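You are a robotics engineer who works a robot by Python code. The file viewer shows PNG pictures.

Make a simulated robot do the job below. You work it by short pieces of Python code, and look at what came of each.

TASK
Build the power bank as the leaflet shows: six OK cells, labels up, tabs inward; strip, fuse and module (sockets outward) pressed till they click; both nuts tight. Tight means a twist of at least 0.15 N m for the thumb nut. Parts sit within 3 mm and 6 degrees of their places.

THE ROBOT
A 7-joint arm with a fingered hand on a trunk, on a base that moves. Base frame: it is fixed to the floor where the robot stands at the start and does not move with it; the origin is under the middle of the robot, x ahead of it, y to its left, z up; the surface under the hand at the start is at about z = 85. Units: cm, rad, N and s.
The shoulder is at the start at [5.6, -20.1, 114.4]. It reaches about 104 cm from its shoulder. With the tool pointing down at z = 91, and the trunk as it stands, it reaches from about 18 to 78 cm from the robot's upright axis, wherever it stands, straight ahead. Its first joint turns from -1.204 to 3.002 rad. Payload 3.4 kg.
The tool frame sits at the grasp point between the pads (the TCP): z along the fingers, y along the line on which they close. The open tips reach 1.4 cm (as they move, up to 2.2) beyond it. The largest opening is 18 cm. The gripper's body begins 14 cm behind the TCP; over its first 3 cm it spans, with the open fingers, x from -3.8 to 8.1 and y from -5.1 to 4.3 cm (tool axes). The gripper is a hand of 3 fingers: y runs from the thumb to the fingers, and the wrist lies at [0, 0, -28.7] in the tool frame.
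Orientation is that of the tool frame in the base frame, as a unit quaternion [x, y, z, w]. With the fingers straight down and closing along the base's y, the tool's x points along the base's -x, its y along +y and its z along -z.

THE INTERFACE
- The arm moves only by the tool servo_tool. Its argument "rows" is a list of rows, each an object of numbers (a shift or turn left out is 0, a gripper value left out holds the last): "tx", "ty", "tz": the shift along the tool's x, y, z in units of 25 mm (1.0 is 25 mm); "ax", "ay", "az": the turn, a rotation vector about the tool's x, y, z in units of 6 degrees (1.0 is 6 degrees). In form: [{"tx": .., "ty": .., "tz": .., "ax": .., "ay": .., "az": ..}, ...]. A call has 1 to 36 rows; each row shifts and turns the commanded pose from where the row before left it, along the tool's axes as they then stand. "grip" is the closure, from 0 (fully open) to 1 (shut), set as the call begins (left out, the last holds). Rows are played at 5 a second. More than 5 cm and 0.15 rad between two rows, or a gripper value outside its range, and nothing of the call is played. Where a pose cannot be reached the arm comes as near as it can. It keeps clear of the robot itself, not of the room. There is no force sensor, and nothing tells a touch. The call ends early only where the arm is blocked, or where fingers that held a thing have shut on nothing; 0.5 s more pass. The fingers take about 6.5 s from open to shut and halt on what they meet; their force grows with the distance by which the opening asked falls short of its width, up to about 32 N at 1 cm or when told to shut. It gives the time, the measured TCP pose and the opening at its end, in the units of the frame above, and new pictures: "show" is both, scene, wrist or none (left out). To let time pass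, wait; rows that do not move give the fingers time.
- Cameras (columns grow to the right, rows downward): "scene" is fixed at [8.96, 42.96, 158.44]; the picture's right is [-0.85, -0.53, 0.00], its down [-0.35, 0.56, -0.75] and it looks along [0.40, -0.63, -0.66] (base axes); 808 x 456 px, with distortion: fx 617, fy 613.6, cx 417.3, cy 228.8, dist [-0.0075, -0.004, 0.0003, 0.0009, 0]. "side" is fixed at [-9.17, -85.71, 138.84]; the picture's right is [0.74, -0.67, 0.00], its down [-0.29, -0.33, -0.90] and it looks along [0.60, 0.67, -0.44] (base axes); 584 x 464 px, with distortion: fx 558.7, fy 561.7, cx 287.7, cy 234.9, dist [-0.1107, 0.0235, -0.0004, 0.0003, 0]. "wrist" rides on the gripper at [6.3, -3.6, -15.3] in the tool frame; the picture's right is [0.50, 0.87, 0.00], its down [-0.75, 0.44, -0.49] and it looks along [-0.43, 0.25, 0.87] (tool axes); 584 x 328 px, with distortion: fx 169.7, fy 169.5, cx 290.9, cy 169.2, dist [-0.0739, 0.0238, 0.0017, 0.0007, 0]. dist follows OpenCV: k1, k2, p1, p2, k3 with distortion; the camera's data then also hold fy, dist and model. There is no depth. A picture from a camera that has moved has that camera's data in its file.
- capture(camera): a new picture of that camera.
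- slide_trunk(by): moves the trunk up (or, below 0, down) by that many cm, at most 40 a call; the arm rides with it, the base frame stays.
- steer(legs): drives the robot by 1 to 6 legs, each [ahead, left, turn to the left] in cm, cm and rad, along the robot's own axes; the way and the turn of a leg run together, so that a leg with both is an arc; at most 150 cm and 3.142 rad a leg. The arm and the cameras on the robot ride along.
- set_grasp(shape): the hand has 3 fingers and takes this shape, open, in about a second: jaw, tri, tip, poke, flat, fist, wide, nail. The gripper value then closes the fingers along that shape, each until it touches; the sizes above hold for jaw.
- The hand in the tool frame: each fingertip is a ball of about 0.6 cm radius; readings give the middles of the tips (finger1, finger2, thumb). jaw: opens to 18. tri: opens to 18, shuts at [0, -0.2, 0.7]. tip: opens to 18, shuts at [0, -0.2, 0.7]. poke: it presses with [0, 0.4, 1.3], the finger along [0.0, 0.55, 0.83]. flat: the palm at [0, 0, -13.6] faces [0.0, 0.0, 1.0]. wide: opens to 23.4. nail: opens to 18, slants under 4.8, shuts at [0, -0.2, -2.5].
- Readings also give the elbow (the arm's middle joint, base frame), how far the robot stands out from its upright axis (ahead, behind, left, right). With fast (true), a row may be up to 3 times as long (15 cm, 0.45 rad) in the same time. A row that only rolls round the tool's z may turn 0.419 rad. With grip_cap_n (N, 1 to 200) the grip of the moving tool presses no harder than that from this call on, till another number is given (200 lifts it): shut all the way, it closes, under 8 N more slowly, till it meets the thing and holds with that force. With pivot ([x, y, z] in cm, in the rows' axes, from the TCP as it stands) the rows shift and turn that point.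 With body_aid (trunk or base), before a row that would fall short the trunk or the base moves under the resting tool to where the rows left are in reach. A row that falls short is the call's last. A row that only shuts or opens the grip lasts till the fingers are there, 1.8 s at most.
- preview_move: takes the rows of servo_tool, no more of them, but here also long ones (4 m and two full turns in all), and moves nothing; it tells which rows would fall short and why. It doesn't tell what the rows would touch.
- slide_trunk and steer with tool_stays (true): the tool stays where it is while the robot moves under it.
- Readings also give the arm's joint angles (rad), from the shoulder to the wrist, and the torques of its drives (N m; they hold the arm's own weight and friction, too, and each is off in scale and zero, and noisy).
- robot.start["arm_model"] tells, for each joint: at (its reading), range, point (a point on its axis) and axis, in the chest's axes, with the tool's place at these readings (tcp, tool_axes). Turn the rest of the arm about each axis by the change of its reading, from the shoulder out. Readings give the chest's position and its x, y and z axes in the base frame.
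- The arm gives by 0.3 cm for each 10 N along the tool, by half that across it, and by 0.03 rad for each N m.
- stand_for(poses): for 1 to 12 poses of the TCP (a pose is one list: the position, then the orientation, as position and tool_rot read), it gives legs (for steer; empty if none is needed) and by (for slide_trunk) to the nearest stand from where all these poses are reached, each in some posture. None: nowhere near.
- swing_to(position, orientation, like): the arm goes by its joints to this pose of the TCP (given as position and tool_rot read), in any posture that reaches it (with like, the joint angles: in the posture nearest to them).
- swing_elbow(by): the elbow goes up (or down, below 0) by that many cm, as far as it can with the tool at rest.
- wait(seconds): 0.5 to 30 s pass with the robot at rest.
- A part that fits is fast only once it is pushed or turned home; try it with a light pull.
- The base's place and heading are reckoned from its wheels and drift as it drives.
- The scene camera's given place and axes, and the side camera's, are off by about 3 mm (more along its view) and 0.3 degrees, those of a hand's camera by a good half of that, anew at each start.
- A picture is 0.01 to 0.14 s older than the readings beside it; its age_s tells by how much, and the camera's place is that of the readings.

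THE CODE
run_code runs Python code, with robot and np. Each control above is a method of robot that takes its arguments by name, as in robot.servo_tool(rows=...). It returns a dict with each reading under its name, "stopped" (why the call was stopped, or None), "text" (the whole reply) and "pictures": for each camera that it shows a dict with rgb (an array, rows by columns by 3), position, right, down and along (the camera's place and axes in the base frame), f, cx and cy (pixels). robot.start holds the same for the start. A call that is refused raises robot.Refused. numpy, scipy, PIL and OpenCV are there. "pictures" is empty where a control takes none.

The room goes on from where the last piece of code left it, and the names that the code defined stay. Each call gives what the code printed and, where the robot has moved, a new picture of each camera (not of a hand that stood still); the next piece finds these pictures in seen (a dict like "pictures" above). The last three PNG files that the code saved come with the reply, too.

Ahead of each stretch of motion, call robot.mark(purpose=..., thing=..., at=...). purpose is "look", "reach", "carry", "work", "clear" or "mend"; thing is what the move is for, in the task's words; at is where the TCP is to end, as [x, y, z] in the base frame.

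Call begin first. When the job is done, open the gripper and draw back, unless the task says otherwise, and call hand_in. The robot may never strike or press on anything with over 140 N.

Request:
begin()

```text
The code runs in /workdir/runs/start0.
time_s: 0.0
position: [39.63, -20.07, 110.73]
tool_rot: [0.0, 1.0, 0.001, -0.001]
grip_width: 18.0
shape: jaw
fingertips: [[8.31, 4.79, 0.71], [-8.24, 4.76, 0.65], [-0.02, -9.61, 0.69]]
joint angles: [0.035, 2.536, 0.333, 2.011, -0.627, 1.314, 2.098]
joint torques: [9.1, 7.74, 4.78, -5.63, 0.7, -0.16, -0.11]
elbow: [11.2, -41.28, 146.17]
trunk travel left (down, up): [-25.2, 29.0]
robot x, y, heading: [0.1, -0.09, -0.002]
stands out: [48.9, 25.6, 23.8, 50.1]
chest position: [3.95, -0.39, 114.52]
chest axes: [[0.9924, 0.0005, -0.1233], [0.0, 1.0, 0.0042], [0.1233, -0.0041, 0.9924]]
at 0 s; pictures: scene, wrist, side
```

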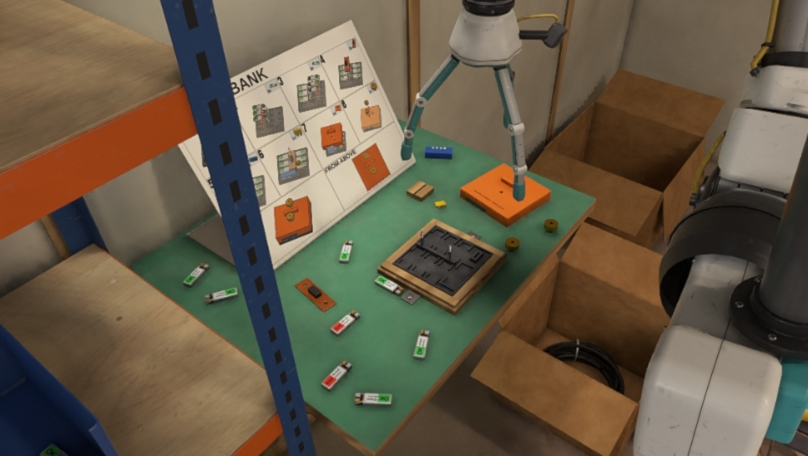

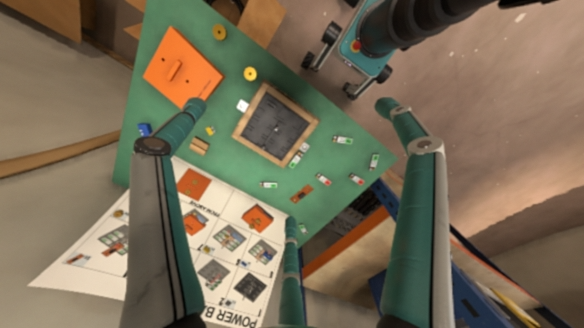

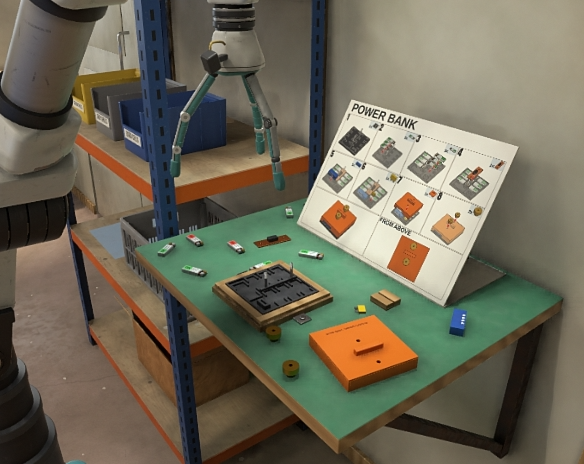

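```python
import cv2, numpy as np
from PIL import Image
print(robot.start.keys())
for k,v in robot.start.items():
    if k!='pictures': print(k, v)
P=robot.start['pictures']
for k,v in P.items():
    print(k,{a:(b if a!='rgb' else b.shape) for a,b in v.items()})
def crop(pic,x0,y0,x1,y1,s,name):
    im=pic['rgb'] if isinstance(pic,dict) else pic
    c=im[y0:y1,x0:x1]
    c=cv2.resize(c,None,fx=s,fy=s,interpolation=cv2.INTER_CUBIC)
    Image.fromarray(c).save(name)
crop(P['side'],290,90,530,310,5,'a.png')
crop(P['scene'],170,10,420,280,4,'b.png')
crop(P['scene'],280,130,600,420,4,'c.png')
```

```text
dict_keys(['stopped', 'text', 'time_s', 'position', 'tool_rot', 'grip_width', 'shape', 'fingertips', 'joint angles', 'joint torques', 'elbow', 'trunk travel left (down, up)', 'robot x, y, heading', 'stands out', 'chest position', 'chest axes', 'pictures', 'arm_model'])
stopped None
text time_s: 0.0
position: [39.63, -20.07, 110.73]
tool_rot: [0.0, 1.0, 0.001, -0.001]
grip_width: 18.0
shape: jaw
fingertips: [[8.31, 4.79, 0.71], [-8.24, 4.76, 0.65], [-0.02, -9.61, 0.69]]
joint angles: [0.035, 2.536, 0.333, 2.011, -0.627, 1.314, 2.098]
joint torques: [9.1, 7.74, 4.78, -5.63, 0.7, -0.16, -0.11]
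elbow: [11.2, -41.28, 146.17]
trunk travel left (down, up): [-25.2, 29.0]
robot x, y, heading: [0.1, -0.09, -0.002]
stands out: [48.9, 25.6, 23.8, 50.1]
chest position: [3.95, -0.39, 114.52]
chest axes: [[0.9924, 0.0005, -0.1233], [0.0, 1.0, 0.0042], [0.1233, -0.0041, 0.9924]]
time_s 0.0
position [39.63, -20.07, 110.73]
tool_rot [0.0, 1.0, 0.001, -0.001]
grip_width 18.0
shape jaw
fingertips [[8.31, 4.79, 0.71], [-8.24, 4.76, 0.65], [-0.02, -9.61, 0.69]]
joint angles [0.035, 2.536, 0.333, 2.011, -0.627, 1.314, 2.098]
joint torques [9.1, 7.74, 4.78, -5.63, 0.7, -0.16, -0.11]
elbow [11.2, -41.28, 146.17]
trunk travel left (down, up) [-25.2, 29.0]
robot x, y, heading [0.1, -0.09, -0.002]
stands out [48.9, 25.6, 23.8, 50.1]
chest position [3.95, -0.39, 114.52]
chest axes [[0.9924, 0.0005, -0.1233], [0.0, 1.0, 0.0042], [0.1233, -0.0041, 0.9924]]
arm_model {'at': [0.03438, 2.53561, 0.33301, 2.0101, -0.6264, 1.31388, 2.09754], 'range': [[-1.15192, 2.96706], [-0.40143, 2.56563], [-2.56563, 2.56563], [0.03491, 2.51327], [-2.86234, 2.86234], [-2.00713, 2.00713], [-3.00197, 3.00197]], 'point': [[1.71, -12.13, 0.08], [1.71, -19.62, 0.12], [1.36, -26.15, 9.63], [3.54, -40.54, 32.52], [14.53, -36.31, 33.49], [32.04, -18.88, 29.38], [32.72, -18.91, 23.92]], 'axis': [[-0.0005, -1.0, 0.0041], [-0.9993, 0.0004, -0.0368], [-0.0306, -0.5661, 0.8237], [-0.3461, 0.7791, 0.5226], [0.8617, 0.4843, -0.1514], [-0.4979, 0.8645, -0.0684], [0.1245, -0.0068, -0.9922]], 'slides': [False, False, False, False, False, False, False], 'tcp': [35.61, -19.07, 0.88], 'tool_axes': [[-0.9922, 0.0002, -0.1245], [0.0011, 1.0, -0.0068], [0.1245, -0.0068, -0.9922]]}
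scene {'position': array([  8.96,  42.96, 158.44]), 'right': array([-0.8474, -0.531 ,  0.    ]), 'down': array([-0.3528,  0.563 , -0.7474]), 'along': array([ 0.3969, -0.6333, -0.6644]), 'f': 617.0, 'cx': 417.3, 'cy': 228.8, 'fy': 613.6, 'dist': array([-0.0075, -0.004 ,  0.0003,  0.0009,  0.    ]), 'model': 'radial', 'age_s': 0.045, 'rgb': (456, 808, 3)}
wrist {'position': array([ 33.39, -23.65, 126.09]), 'right': array([-0.4998,  0.8661,  0.0027]), 'down': array([0.7553, 0.4343, 0.4907]), 'along': array([ 0.4239,  0.2473, -0.8713]), 'f': 169.7, 'cx': 290.9, 'cy': 169.2, 'fy': 169.5, 'dist': array([-0.0739,  0.0238,  0.0017,  0.0007,  0.    ]), 'model': 'radial', 'age_s': 0.034, 'rgb': (328, 584, 3)}
side {'position': array([ -9.17, -85.71, 138.84]), 'right': array([ 0.7443, -0.6679,  0.    ]), 'down': array([-0.2943, -0.328 , -0.8977]), 'along': array([ 0.5995,  0.6681, -0.4407]), 'f': 558.7, 'cx': 287.7, 'cy': 234.9, 'fy': 561.7, 'dist': array([-0.1107,  0.0235, -0.0004,  0.0003,  0.    ]), 'model': 'radial', 'age_s': 0.074, 'rgb': (464, 584, 3)}
at 0 s; pictures: a.png, b.png, c.png
```

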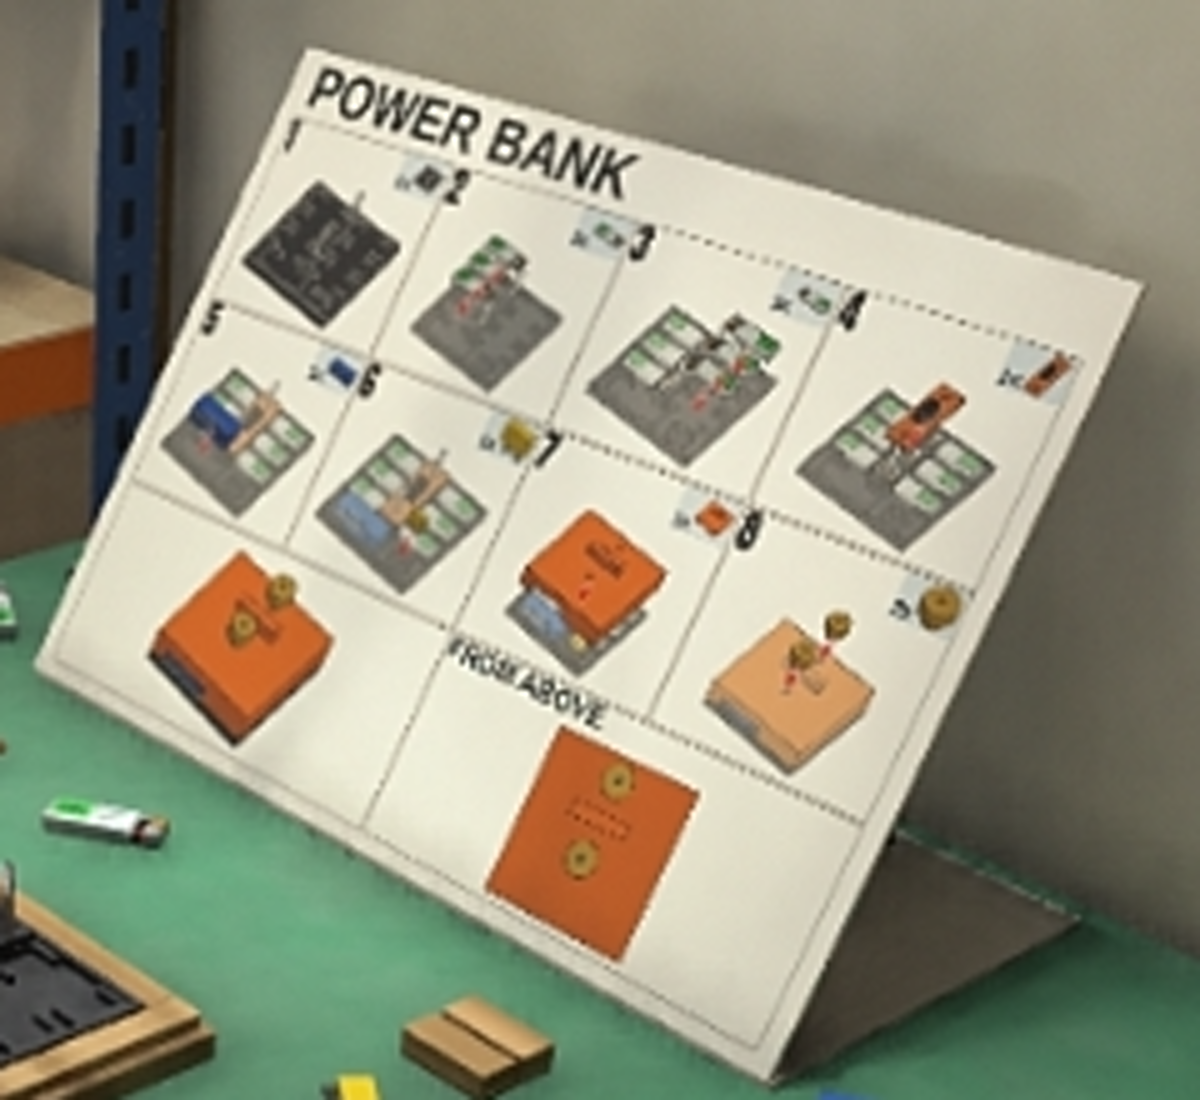

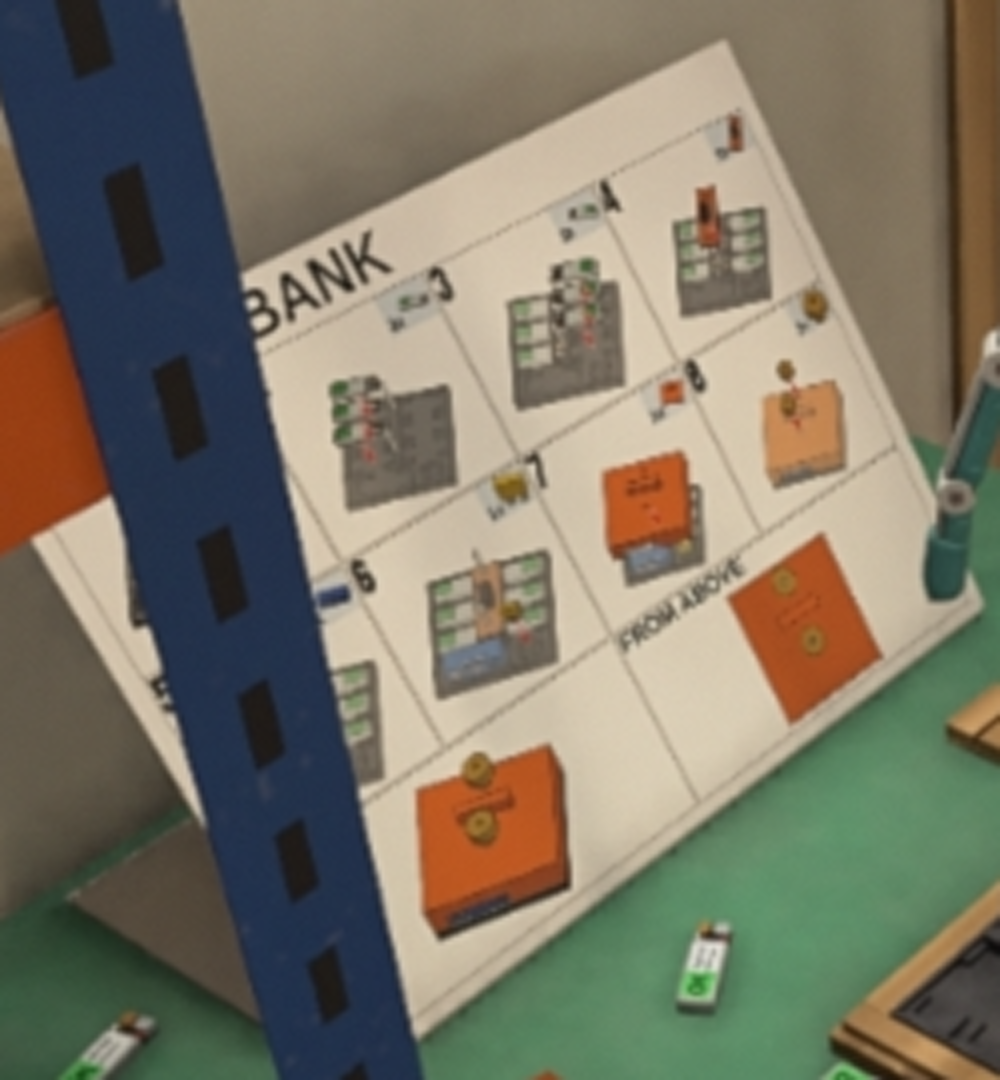

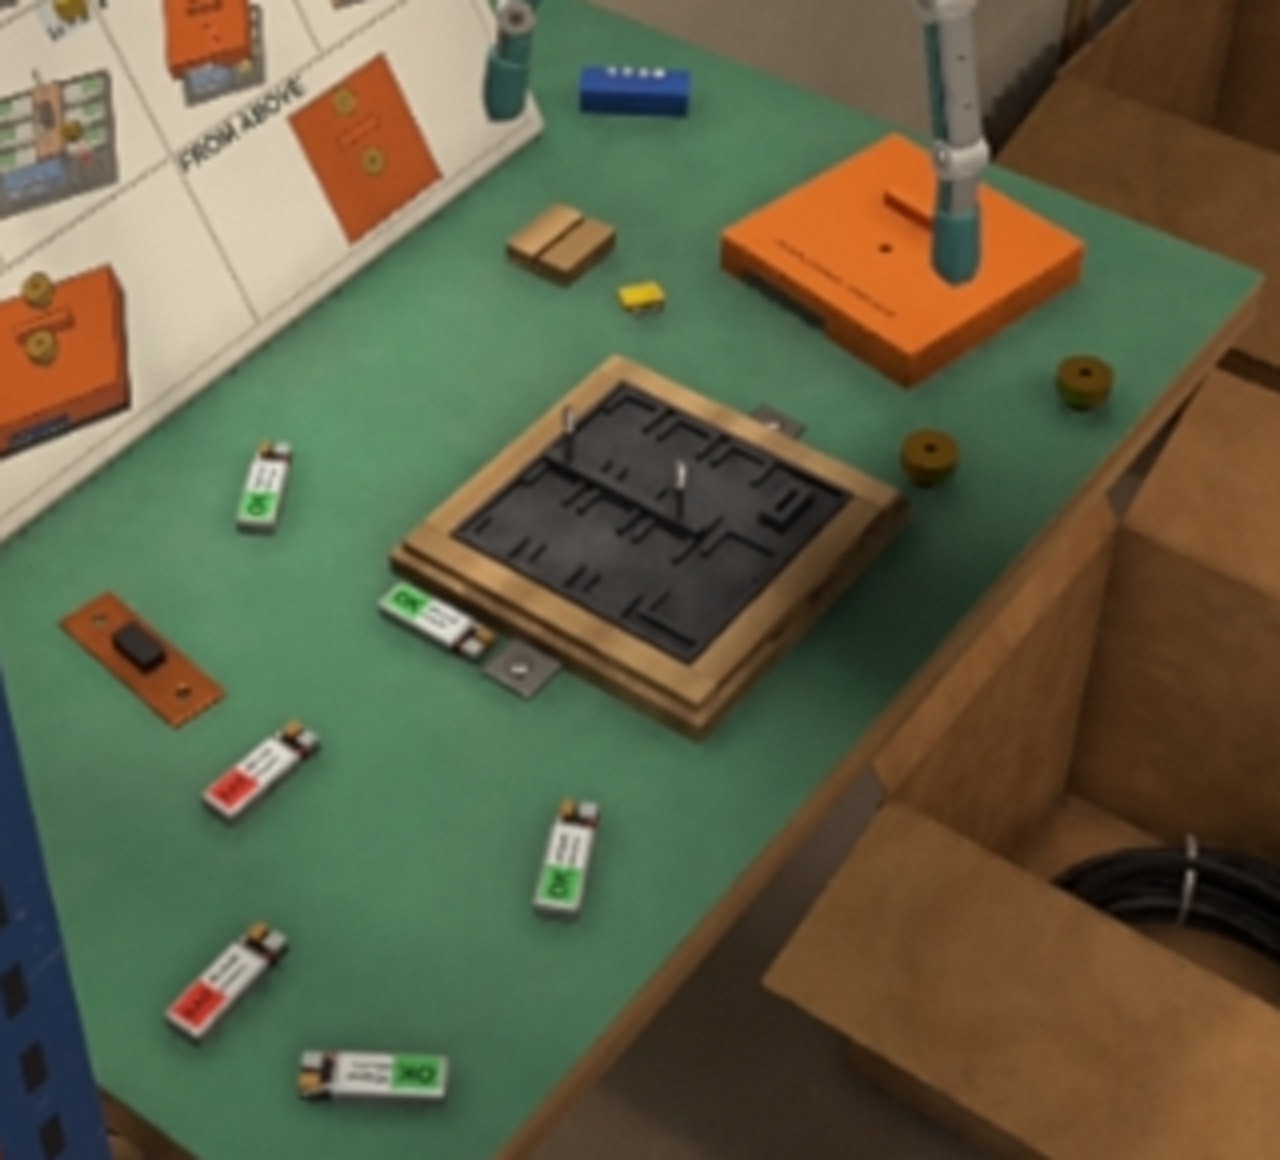

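```python
from scipy.spatial.transform import Rotation as Rot
def cap(cam,n=1):
    ps=[]
    for i in range(n):
        r=robot.capture(camera=cam)
        ps.append(r['pictures'][cam])
    p=dict(ps[-1]); 
    p['f32']=np.mean([q['rgb'].astype(np.float32) for q in ps],0)
    p['rgb']=np.clip(p['f32']+.5,0,255).astype(np.uint8)
    p['all']=[q['rgb'] for q in ps]
    return p
def KD(p):
    return np.array([[p['f'],0,p['cx']],[0,p.get('fy',p['f']),p['cy']],[0,0,1.]]), np.array(p.get('dist',np.zeros(5)),float)
def Rc(p):
    R=np.array([p['right'],p['down'],p['along']],float)
    u,s,vt=np.linalg.svd(R); return u@vt
def proj(p,X):
    X=np.asarray(X,float); sh=X.shape[:-1]
    Xc=(X.reshape(-1,3)-p['position'])@Rc(p).T
    K,D=KD(p)
    x=Xc[:,0]/Xc[:,2]; y=Xc[:,1]/Xc[:,2]
    r2=x*x+y*y
    rad=1+D[0]*r2+D[1]*r2**2+D[4]*r2**3
    xd=x*rad+2*D[2]*x*y+D[3]*(r2+2*x*x); yd=y*rad+D[2]*(r2+2*y*y)+2*D[3]*x*y
    uv=np.stack([K[0,0]*xd+K[0,2],K[1,1]*yd+K[1,2]],-1)
    uv[Xc[:,2]<=0]=-1e4
    return uv.reshape(sh+(2,))
def ray(p,uv):
    uv=np.asarray(uv,float); sh=uv.shape[:-1]
    K,D=KD(p)
    n=cv2.undistortPointsIter(uv.reshape(-1,1,2),K,D,None,None,(cv2.TERM_CRITERIA_COUNT|cv2.TERM_CRITERIA_EPS,100,1e-10)).reshape(-1,2)
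    d=np.c_[n,np.ones(len(n))]@Rc(p)
    d/=np.linalg.norm(d,axis=1,keepdims=True)
    return d.reshape(sh+(3,))
def bp(p,uv,z):
    d=ray(p,uv); t=(z-p['position'][2])/d[...,2]
    return p['position']+d*t[...,None]
def tri(obs):
    A=np.zeros((3,3));b=np.zeros(3)
    for p,uv in obs:
        d=ray(p,uv); M=np.eye(3)-np.outer(d,d); A+=M; b+=M@p['position']
    X=np.linalg.solve(A,b)
    return X,[np.round(proj(p,X)-np.array(uv),2) for p,uv in obs]
def ortho(p,x0,x1,y0,y1,z,s,name=None,grid=1,gain=1.0,gamma=1.0):
    # picture: up = +x, left = +y ; s px per cm
    xs=x1-(np.arange(int((x1-x0)*s))+.5)/s; ys=y1-(np.arange(int((y1-y0)*s))+.5)/s
    X,Y=np.meshgrid(xs,ys,indexing='ij')
    uv=proj(p,np.stack([X,Y,np.full_like(X,z)],-1)).astype(np.float32)
    src=p.get('f32',p['rgb']).astype(np.float32)
    im=cv2.remap(src,uv[...,0],uv[...,1],cv2.INTER_CUBIC)
    im=np.clip(255*(np.clip(im*gain,0,255)/255)**gamma,0,255).astype(np.uint8).copy()
    if grid:
        for x in np.arange(np.ceil(x0/grid)*grid,x1,grid):
            r=int(round((x1-x)*s-.5)); cv2.line(im,(0,r),(8,r),(255,255,0),1); cv2.putText(im,'%g'%x,(10,r+4),0,.4,(255,255,0),1)
            for y in np.arange(np.ceil(y0/grid)*grid,y1,grid):
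                c=int(round((y1-y)*s-.5)); cv2.circle(im,(c,r),1,(0,255,255),-1)
        for y in np.arange(np.ceil(y0/grid)*grid,y1,grid):
            c=int(round((y1-y)*s-.5)); cv2.line(im,(c,0),(c,8),(255,255,0),1); cv2.putText(im,'%g'%y,(c-12,20),0,.4,(255,255,0),1)
    if name: Image.fromarray(im).save(name)
    return im
S0=cap('scene',8); D0=cap('side',8); W0=cap('wrist',8)
print(np.std(np.array(S0['all']).astype(float),0).mean(),np.std(np.array(D0['all']).astype(float),0).mean(),np.std(np.array(W0['all']).astype(float),0).mean())
print(robot.capture(camera='side')['text'])
ortho(S0,20,80,-60,20,85,16,'a.png',5)
ortho(D0,20,80,-60,20,85,16,'b.png',5)
ortho(W0,20,80,-60,20,85,16,'c.png',5);
```

```text
0.6903553569462737 0.699182243116001 4.2089765680891045
taken
at 0 s; pictures: a.png, b.png, c.png
```

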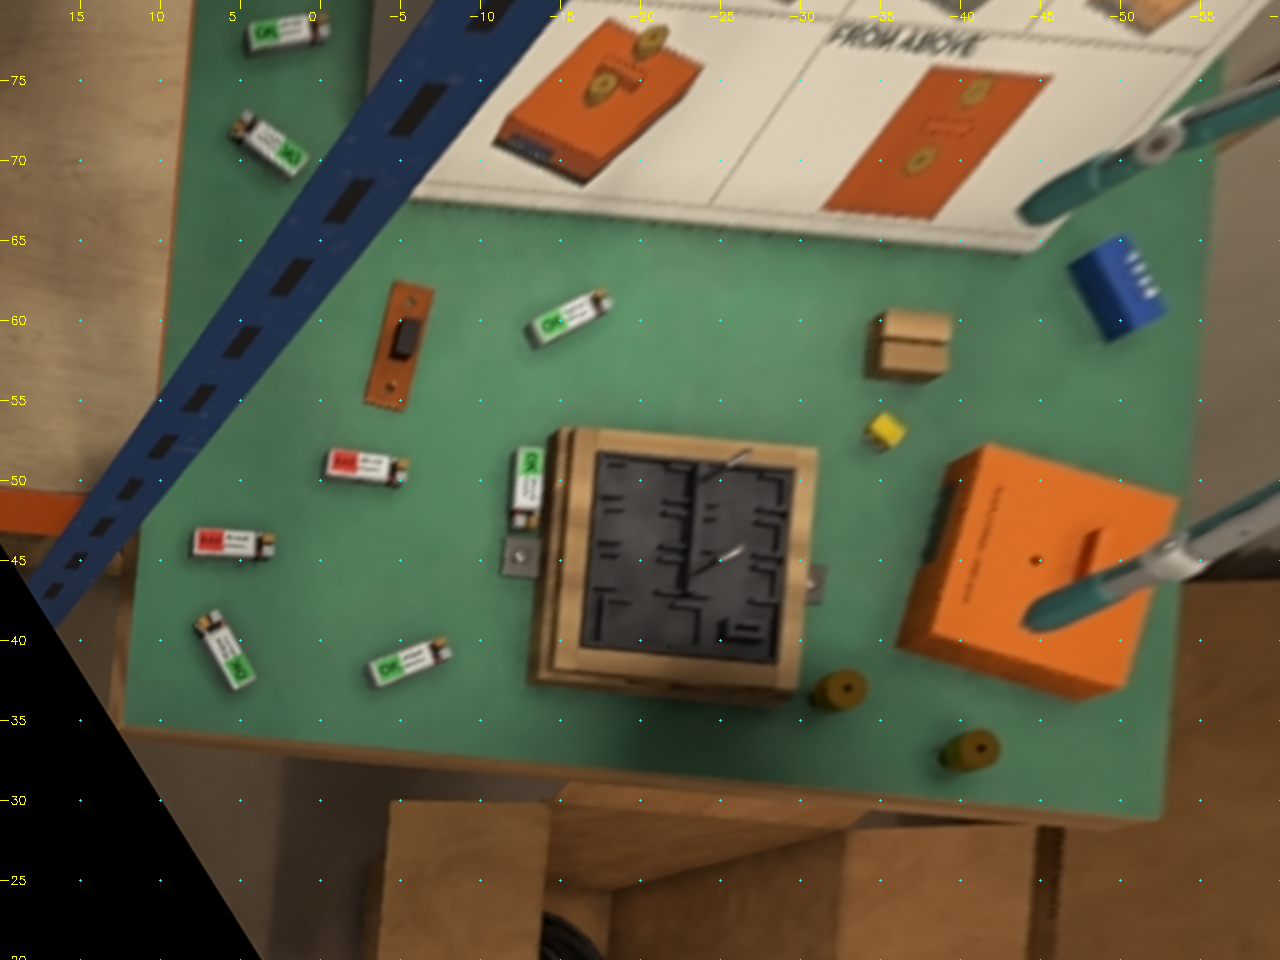

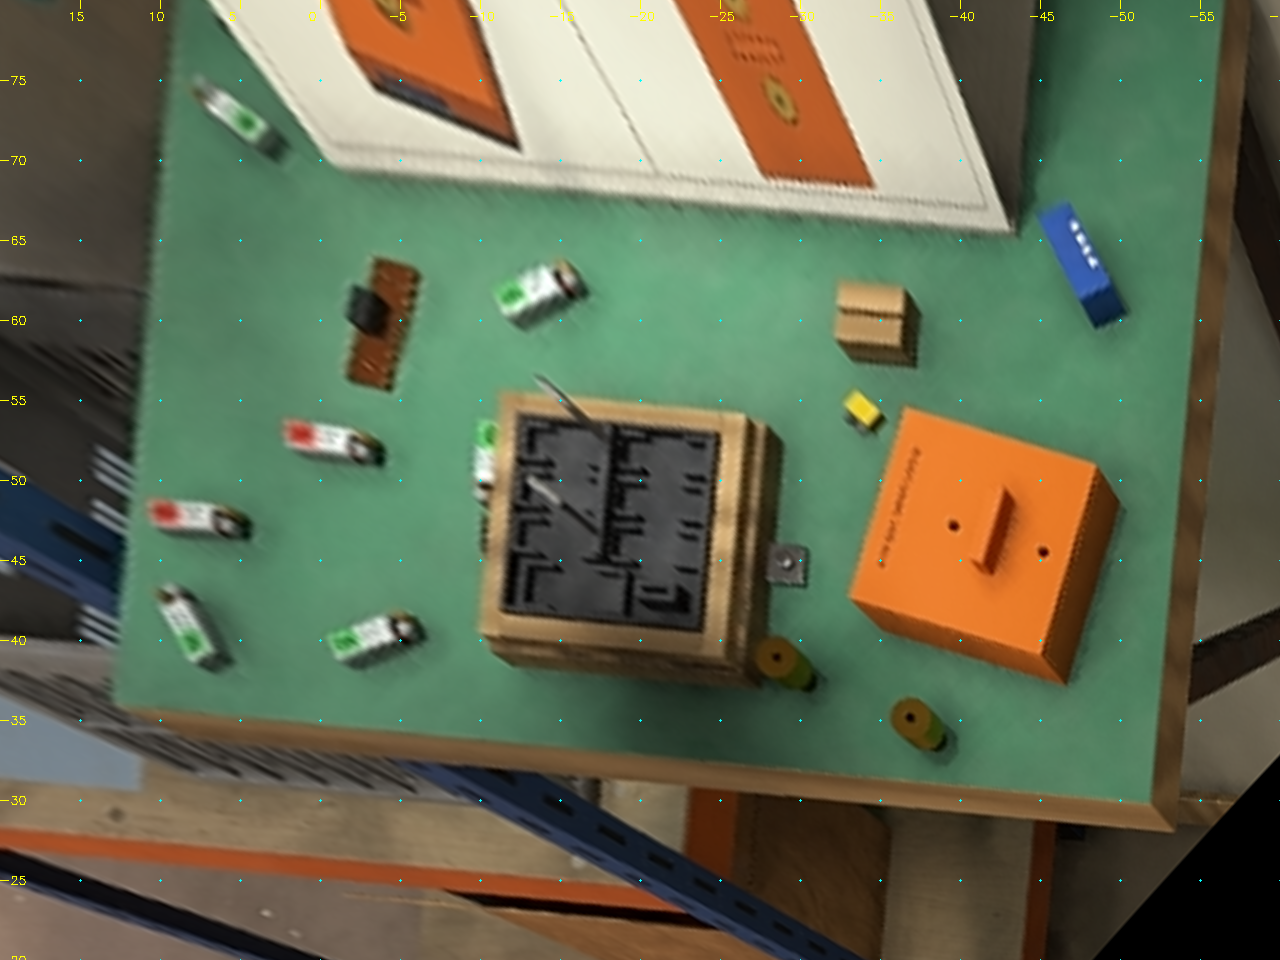

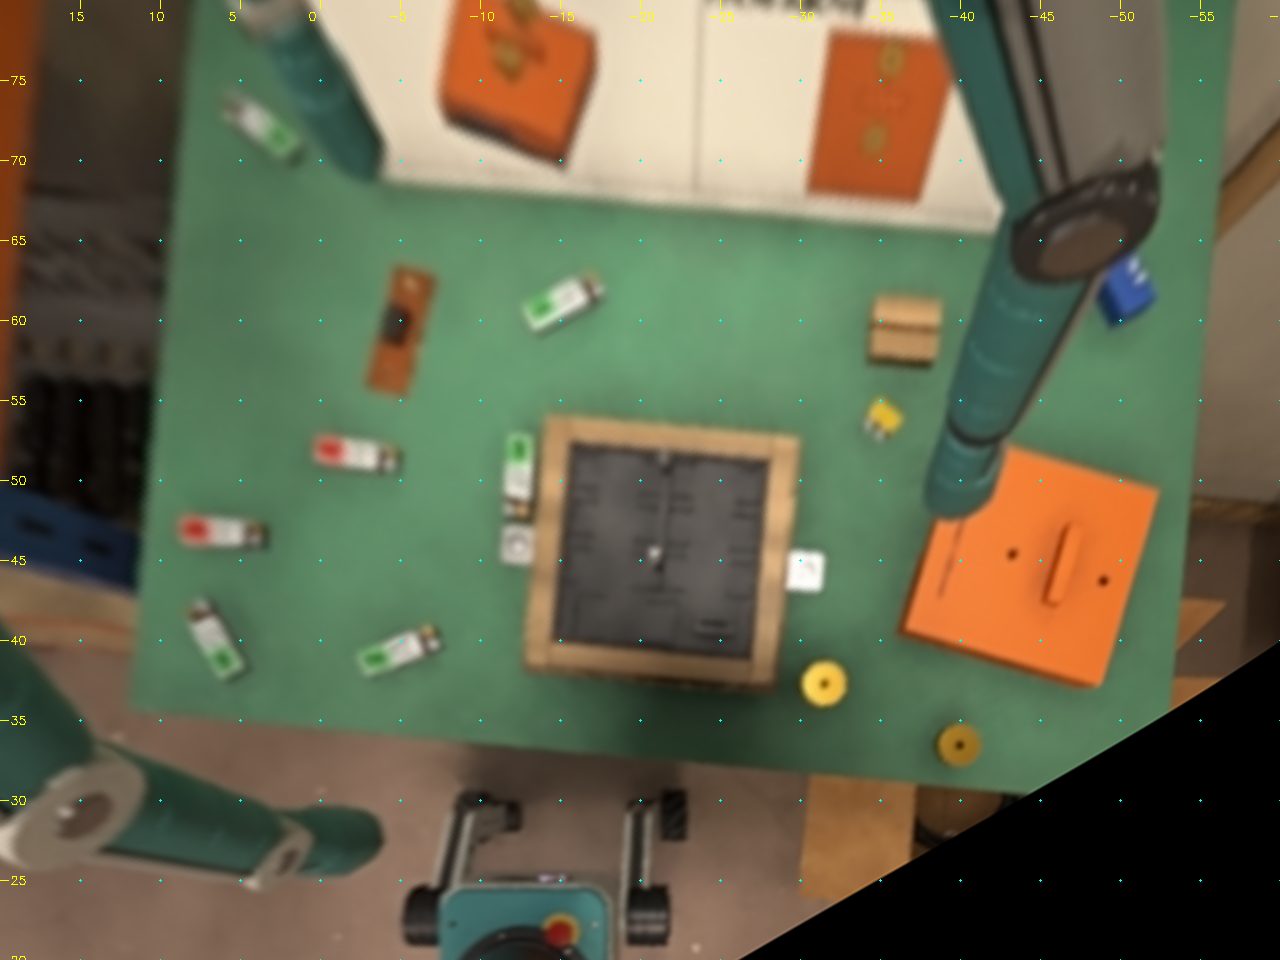

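```python
def rect(p,quad,w,h,name):
    K,D=KD(p)
    q=cv2.undistortPoints(np.array(quad,float).reshape(-1,1,2),K,D).reshape(-1,2).astype(np.float32)
    H=cv2.getPerspectiveTransform(np.float32([[0,0],[w,0],[w,h],[0,h]]),q)
    U,V=np.meshgrid(np.arange(w),np.arange(h))
    n=np.stack([U,V,np.ones_like(U)],-1)@H.T; n=n/n[...,2:]
    X=n@Rc(p)+p['position']
    uv=proj(p,X).astype(np.float32)
    im=cv2.remap(p['f32'],uv[...,0],uv[...,1],cv2.INTER_LANCZOS4)
    Image.fromarray(np.clip(im,0,255).astype(np.uint8)).save(name)
rect(D0,[[290+307/5,90+47/5],[290+1145/5,90+283/5],[290+775/5,90+1080/5],[290+35/5,90+665/5]],1600,1130,'a.png')
crop(D0,200,250,480,410,5,'b.png')
crop(W0,20,130,330,328,5,'c.png')
```

```text
at 0 s; pictures: a.png, b.png, c.png
```

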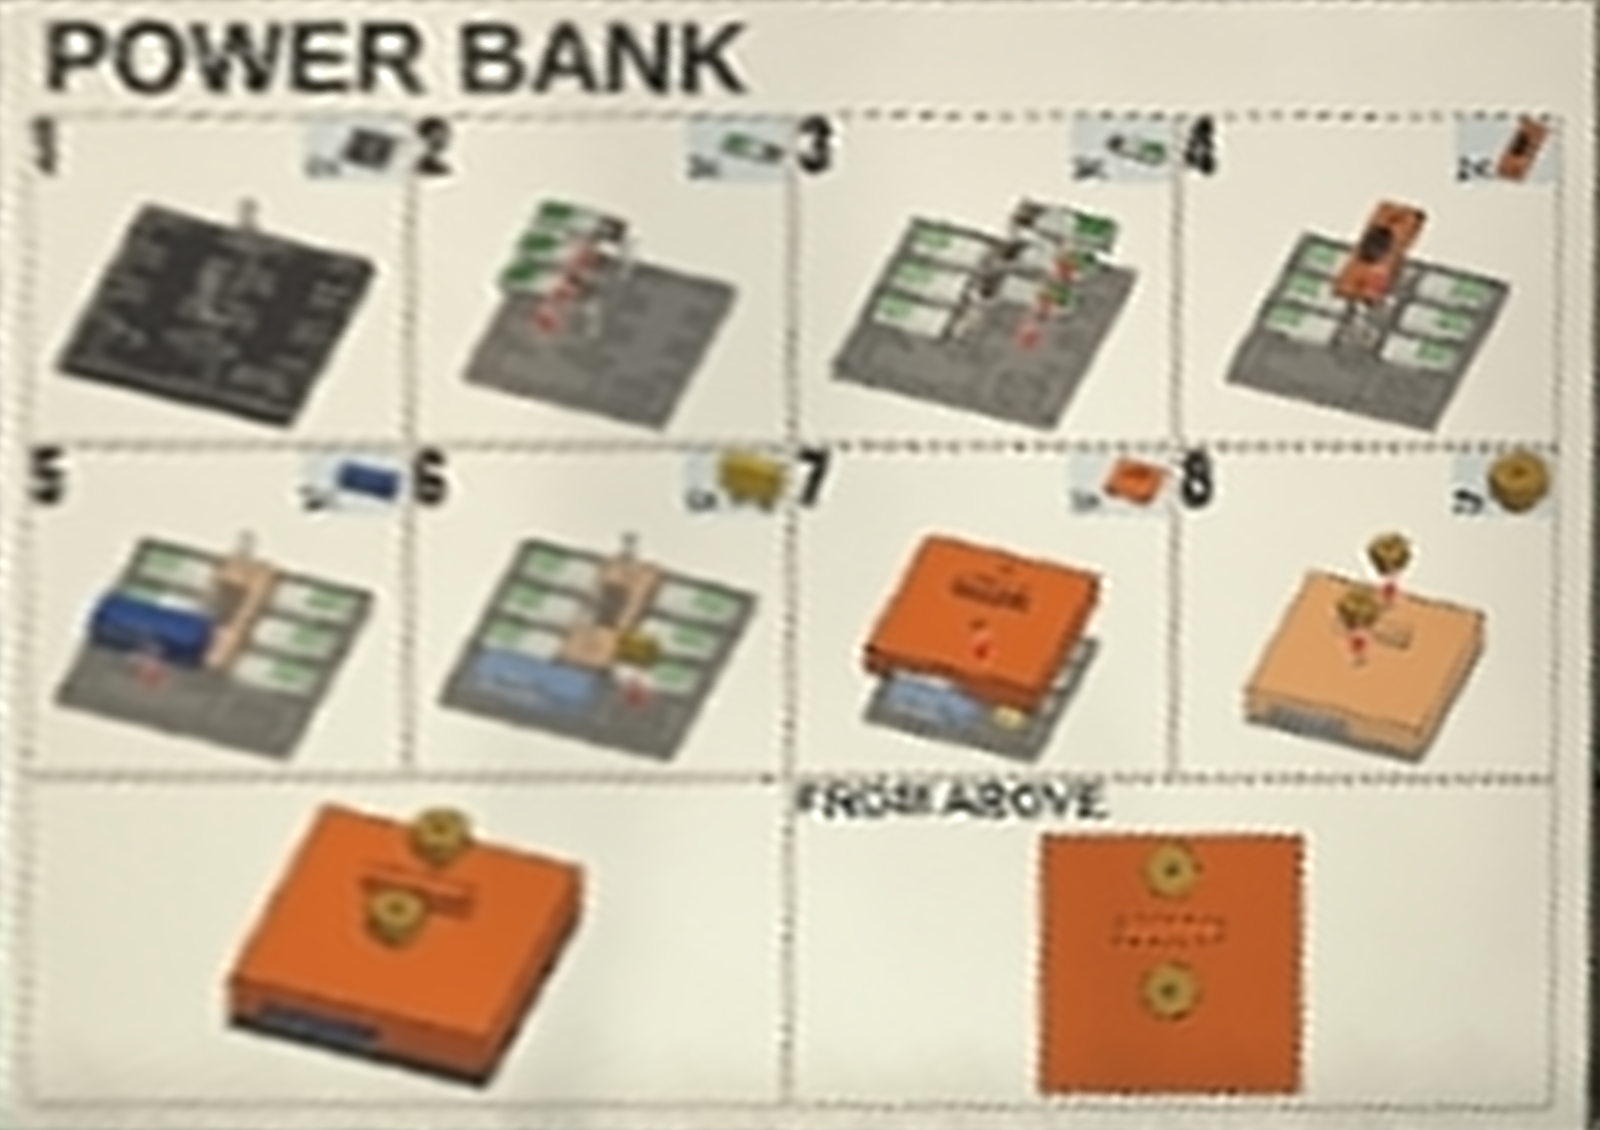

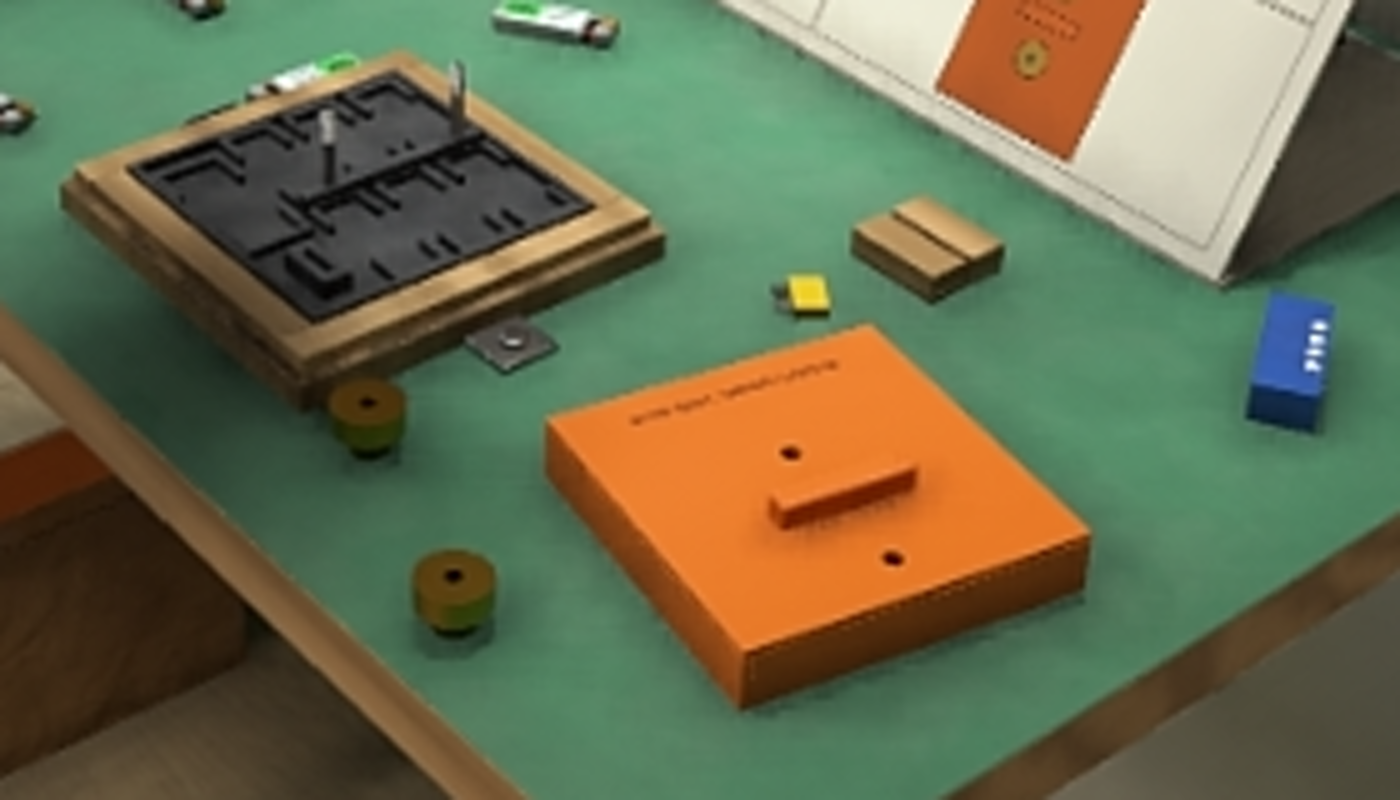

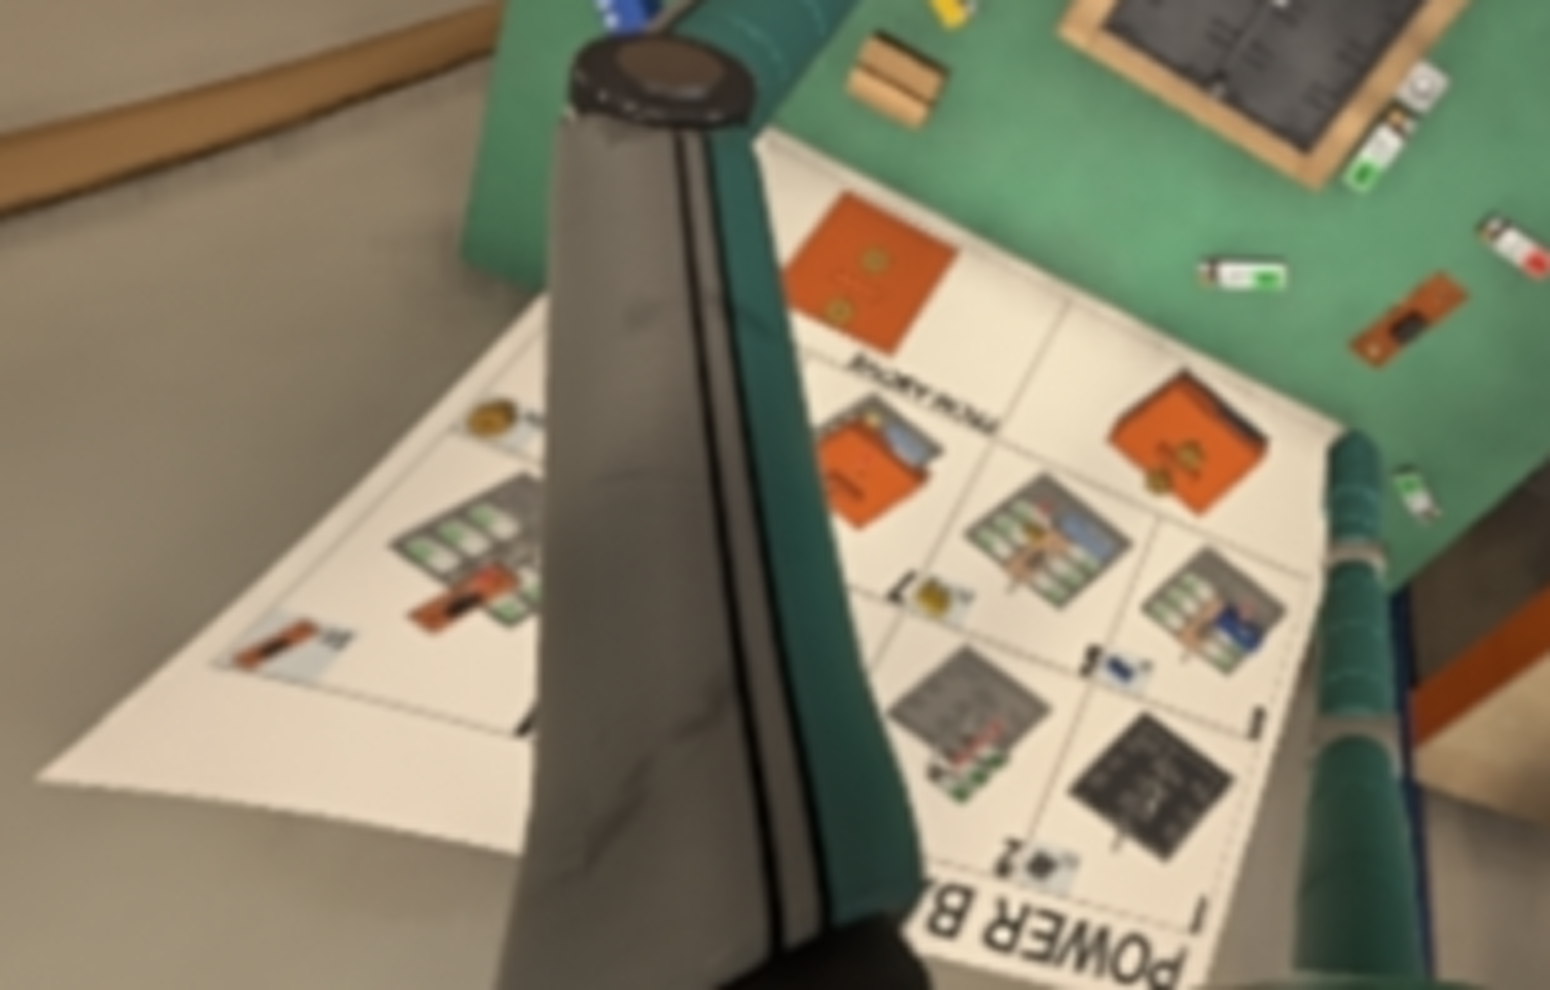

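```python
def cropg(p,x0,y0,x1,y1,s,name,step=10,gain=1,gamma=1,pts=None):
    src=p.get('f32',p['rgb']).astype(np.float32)
    U,V=np.meshgrid(x0+(np.arange(int((x1-x0)*s)))/s,y0+(np.arange(int((y1-y0)*s)))/s)
    im=cv2.remap(src,U.astype(np.float32),V.astype(np.float32),cv2.INTER_CUBIC)
    im=np.clip(255*(np.clip(im*gain,0,255)/255)**gamma,0,255).astype(np.uint8).copy()
    if step:
        for x in range(int(np.ceil(x0/step)*step),int(x1),step):
            c=int((x-x0)*s); cv2.line(im,(c,0),(c,8),(255,255,0),1); cv2.putText(im,str(x),(c-12,20),0,.4,(255,255,0),1)
        for y in range(int(np.ceil(y0/step)*step),int(y1),step):
            r=int((y-y0)*s); cv2.line(im,(0,r),(8,r),(255,255,0),1); cv2.putText(im,str(y),(10,r+4),0,.4,(255,255,0),1)
    if pts is not None:
        for q in np.asarray(pts).reshape(-1,2):
            cv2.circle(im,(int(round((q[0]-x0)*s)),int(round((q[1]-y0)*s))),2,(255,0,255),-1)
    if name: Image.fromarray(im).save(name)
    return im
cropg(S0,100,0,420,456,3,'a.png',20)
cropg(D0,100,0,420,330,4,'b.png',20)
cropg(W0,0,0,584,328,2.5,'c.png',20);
```

```text
at 0 s; pictures: a.png, b.png, c.png
```

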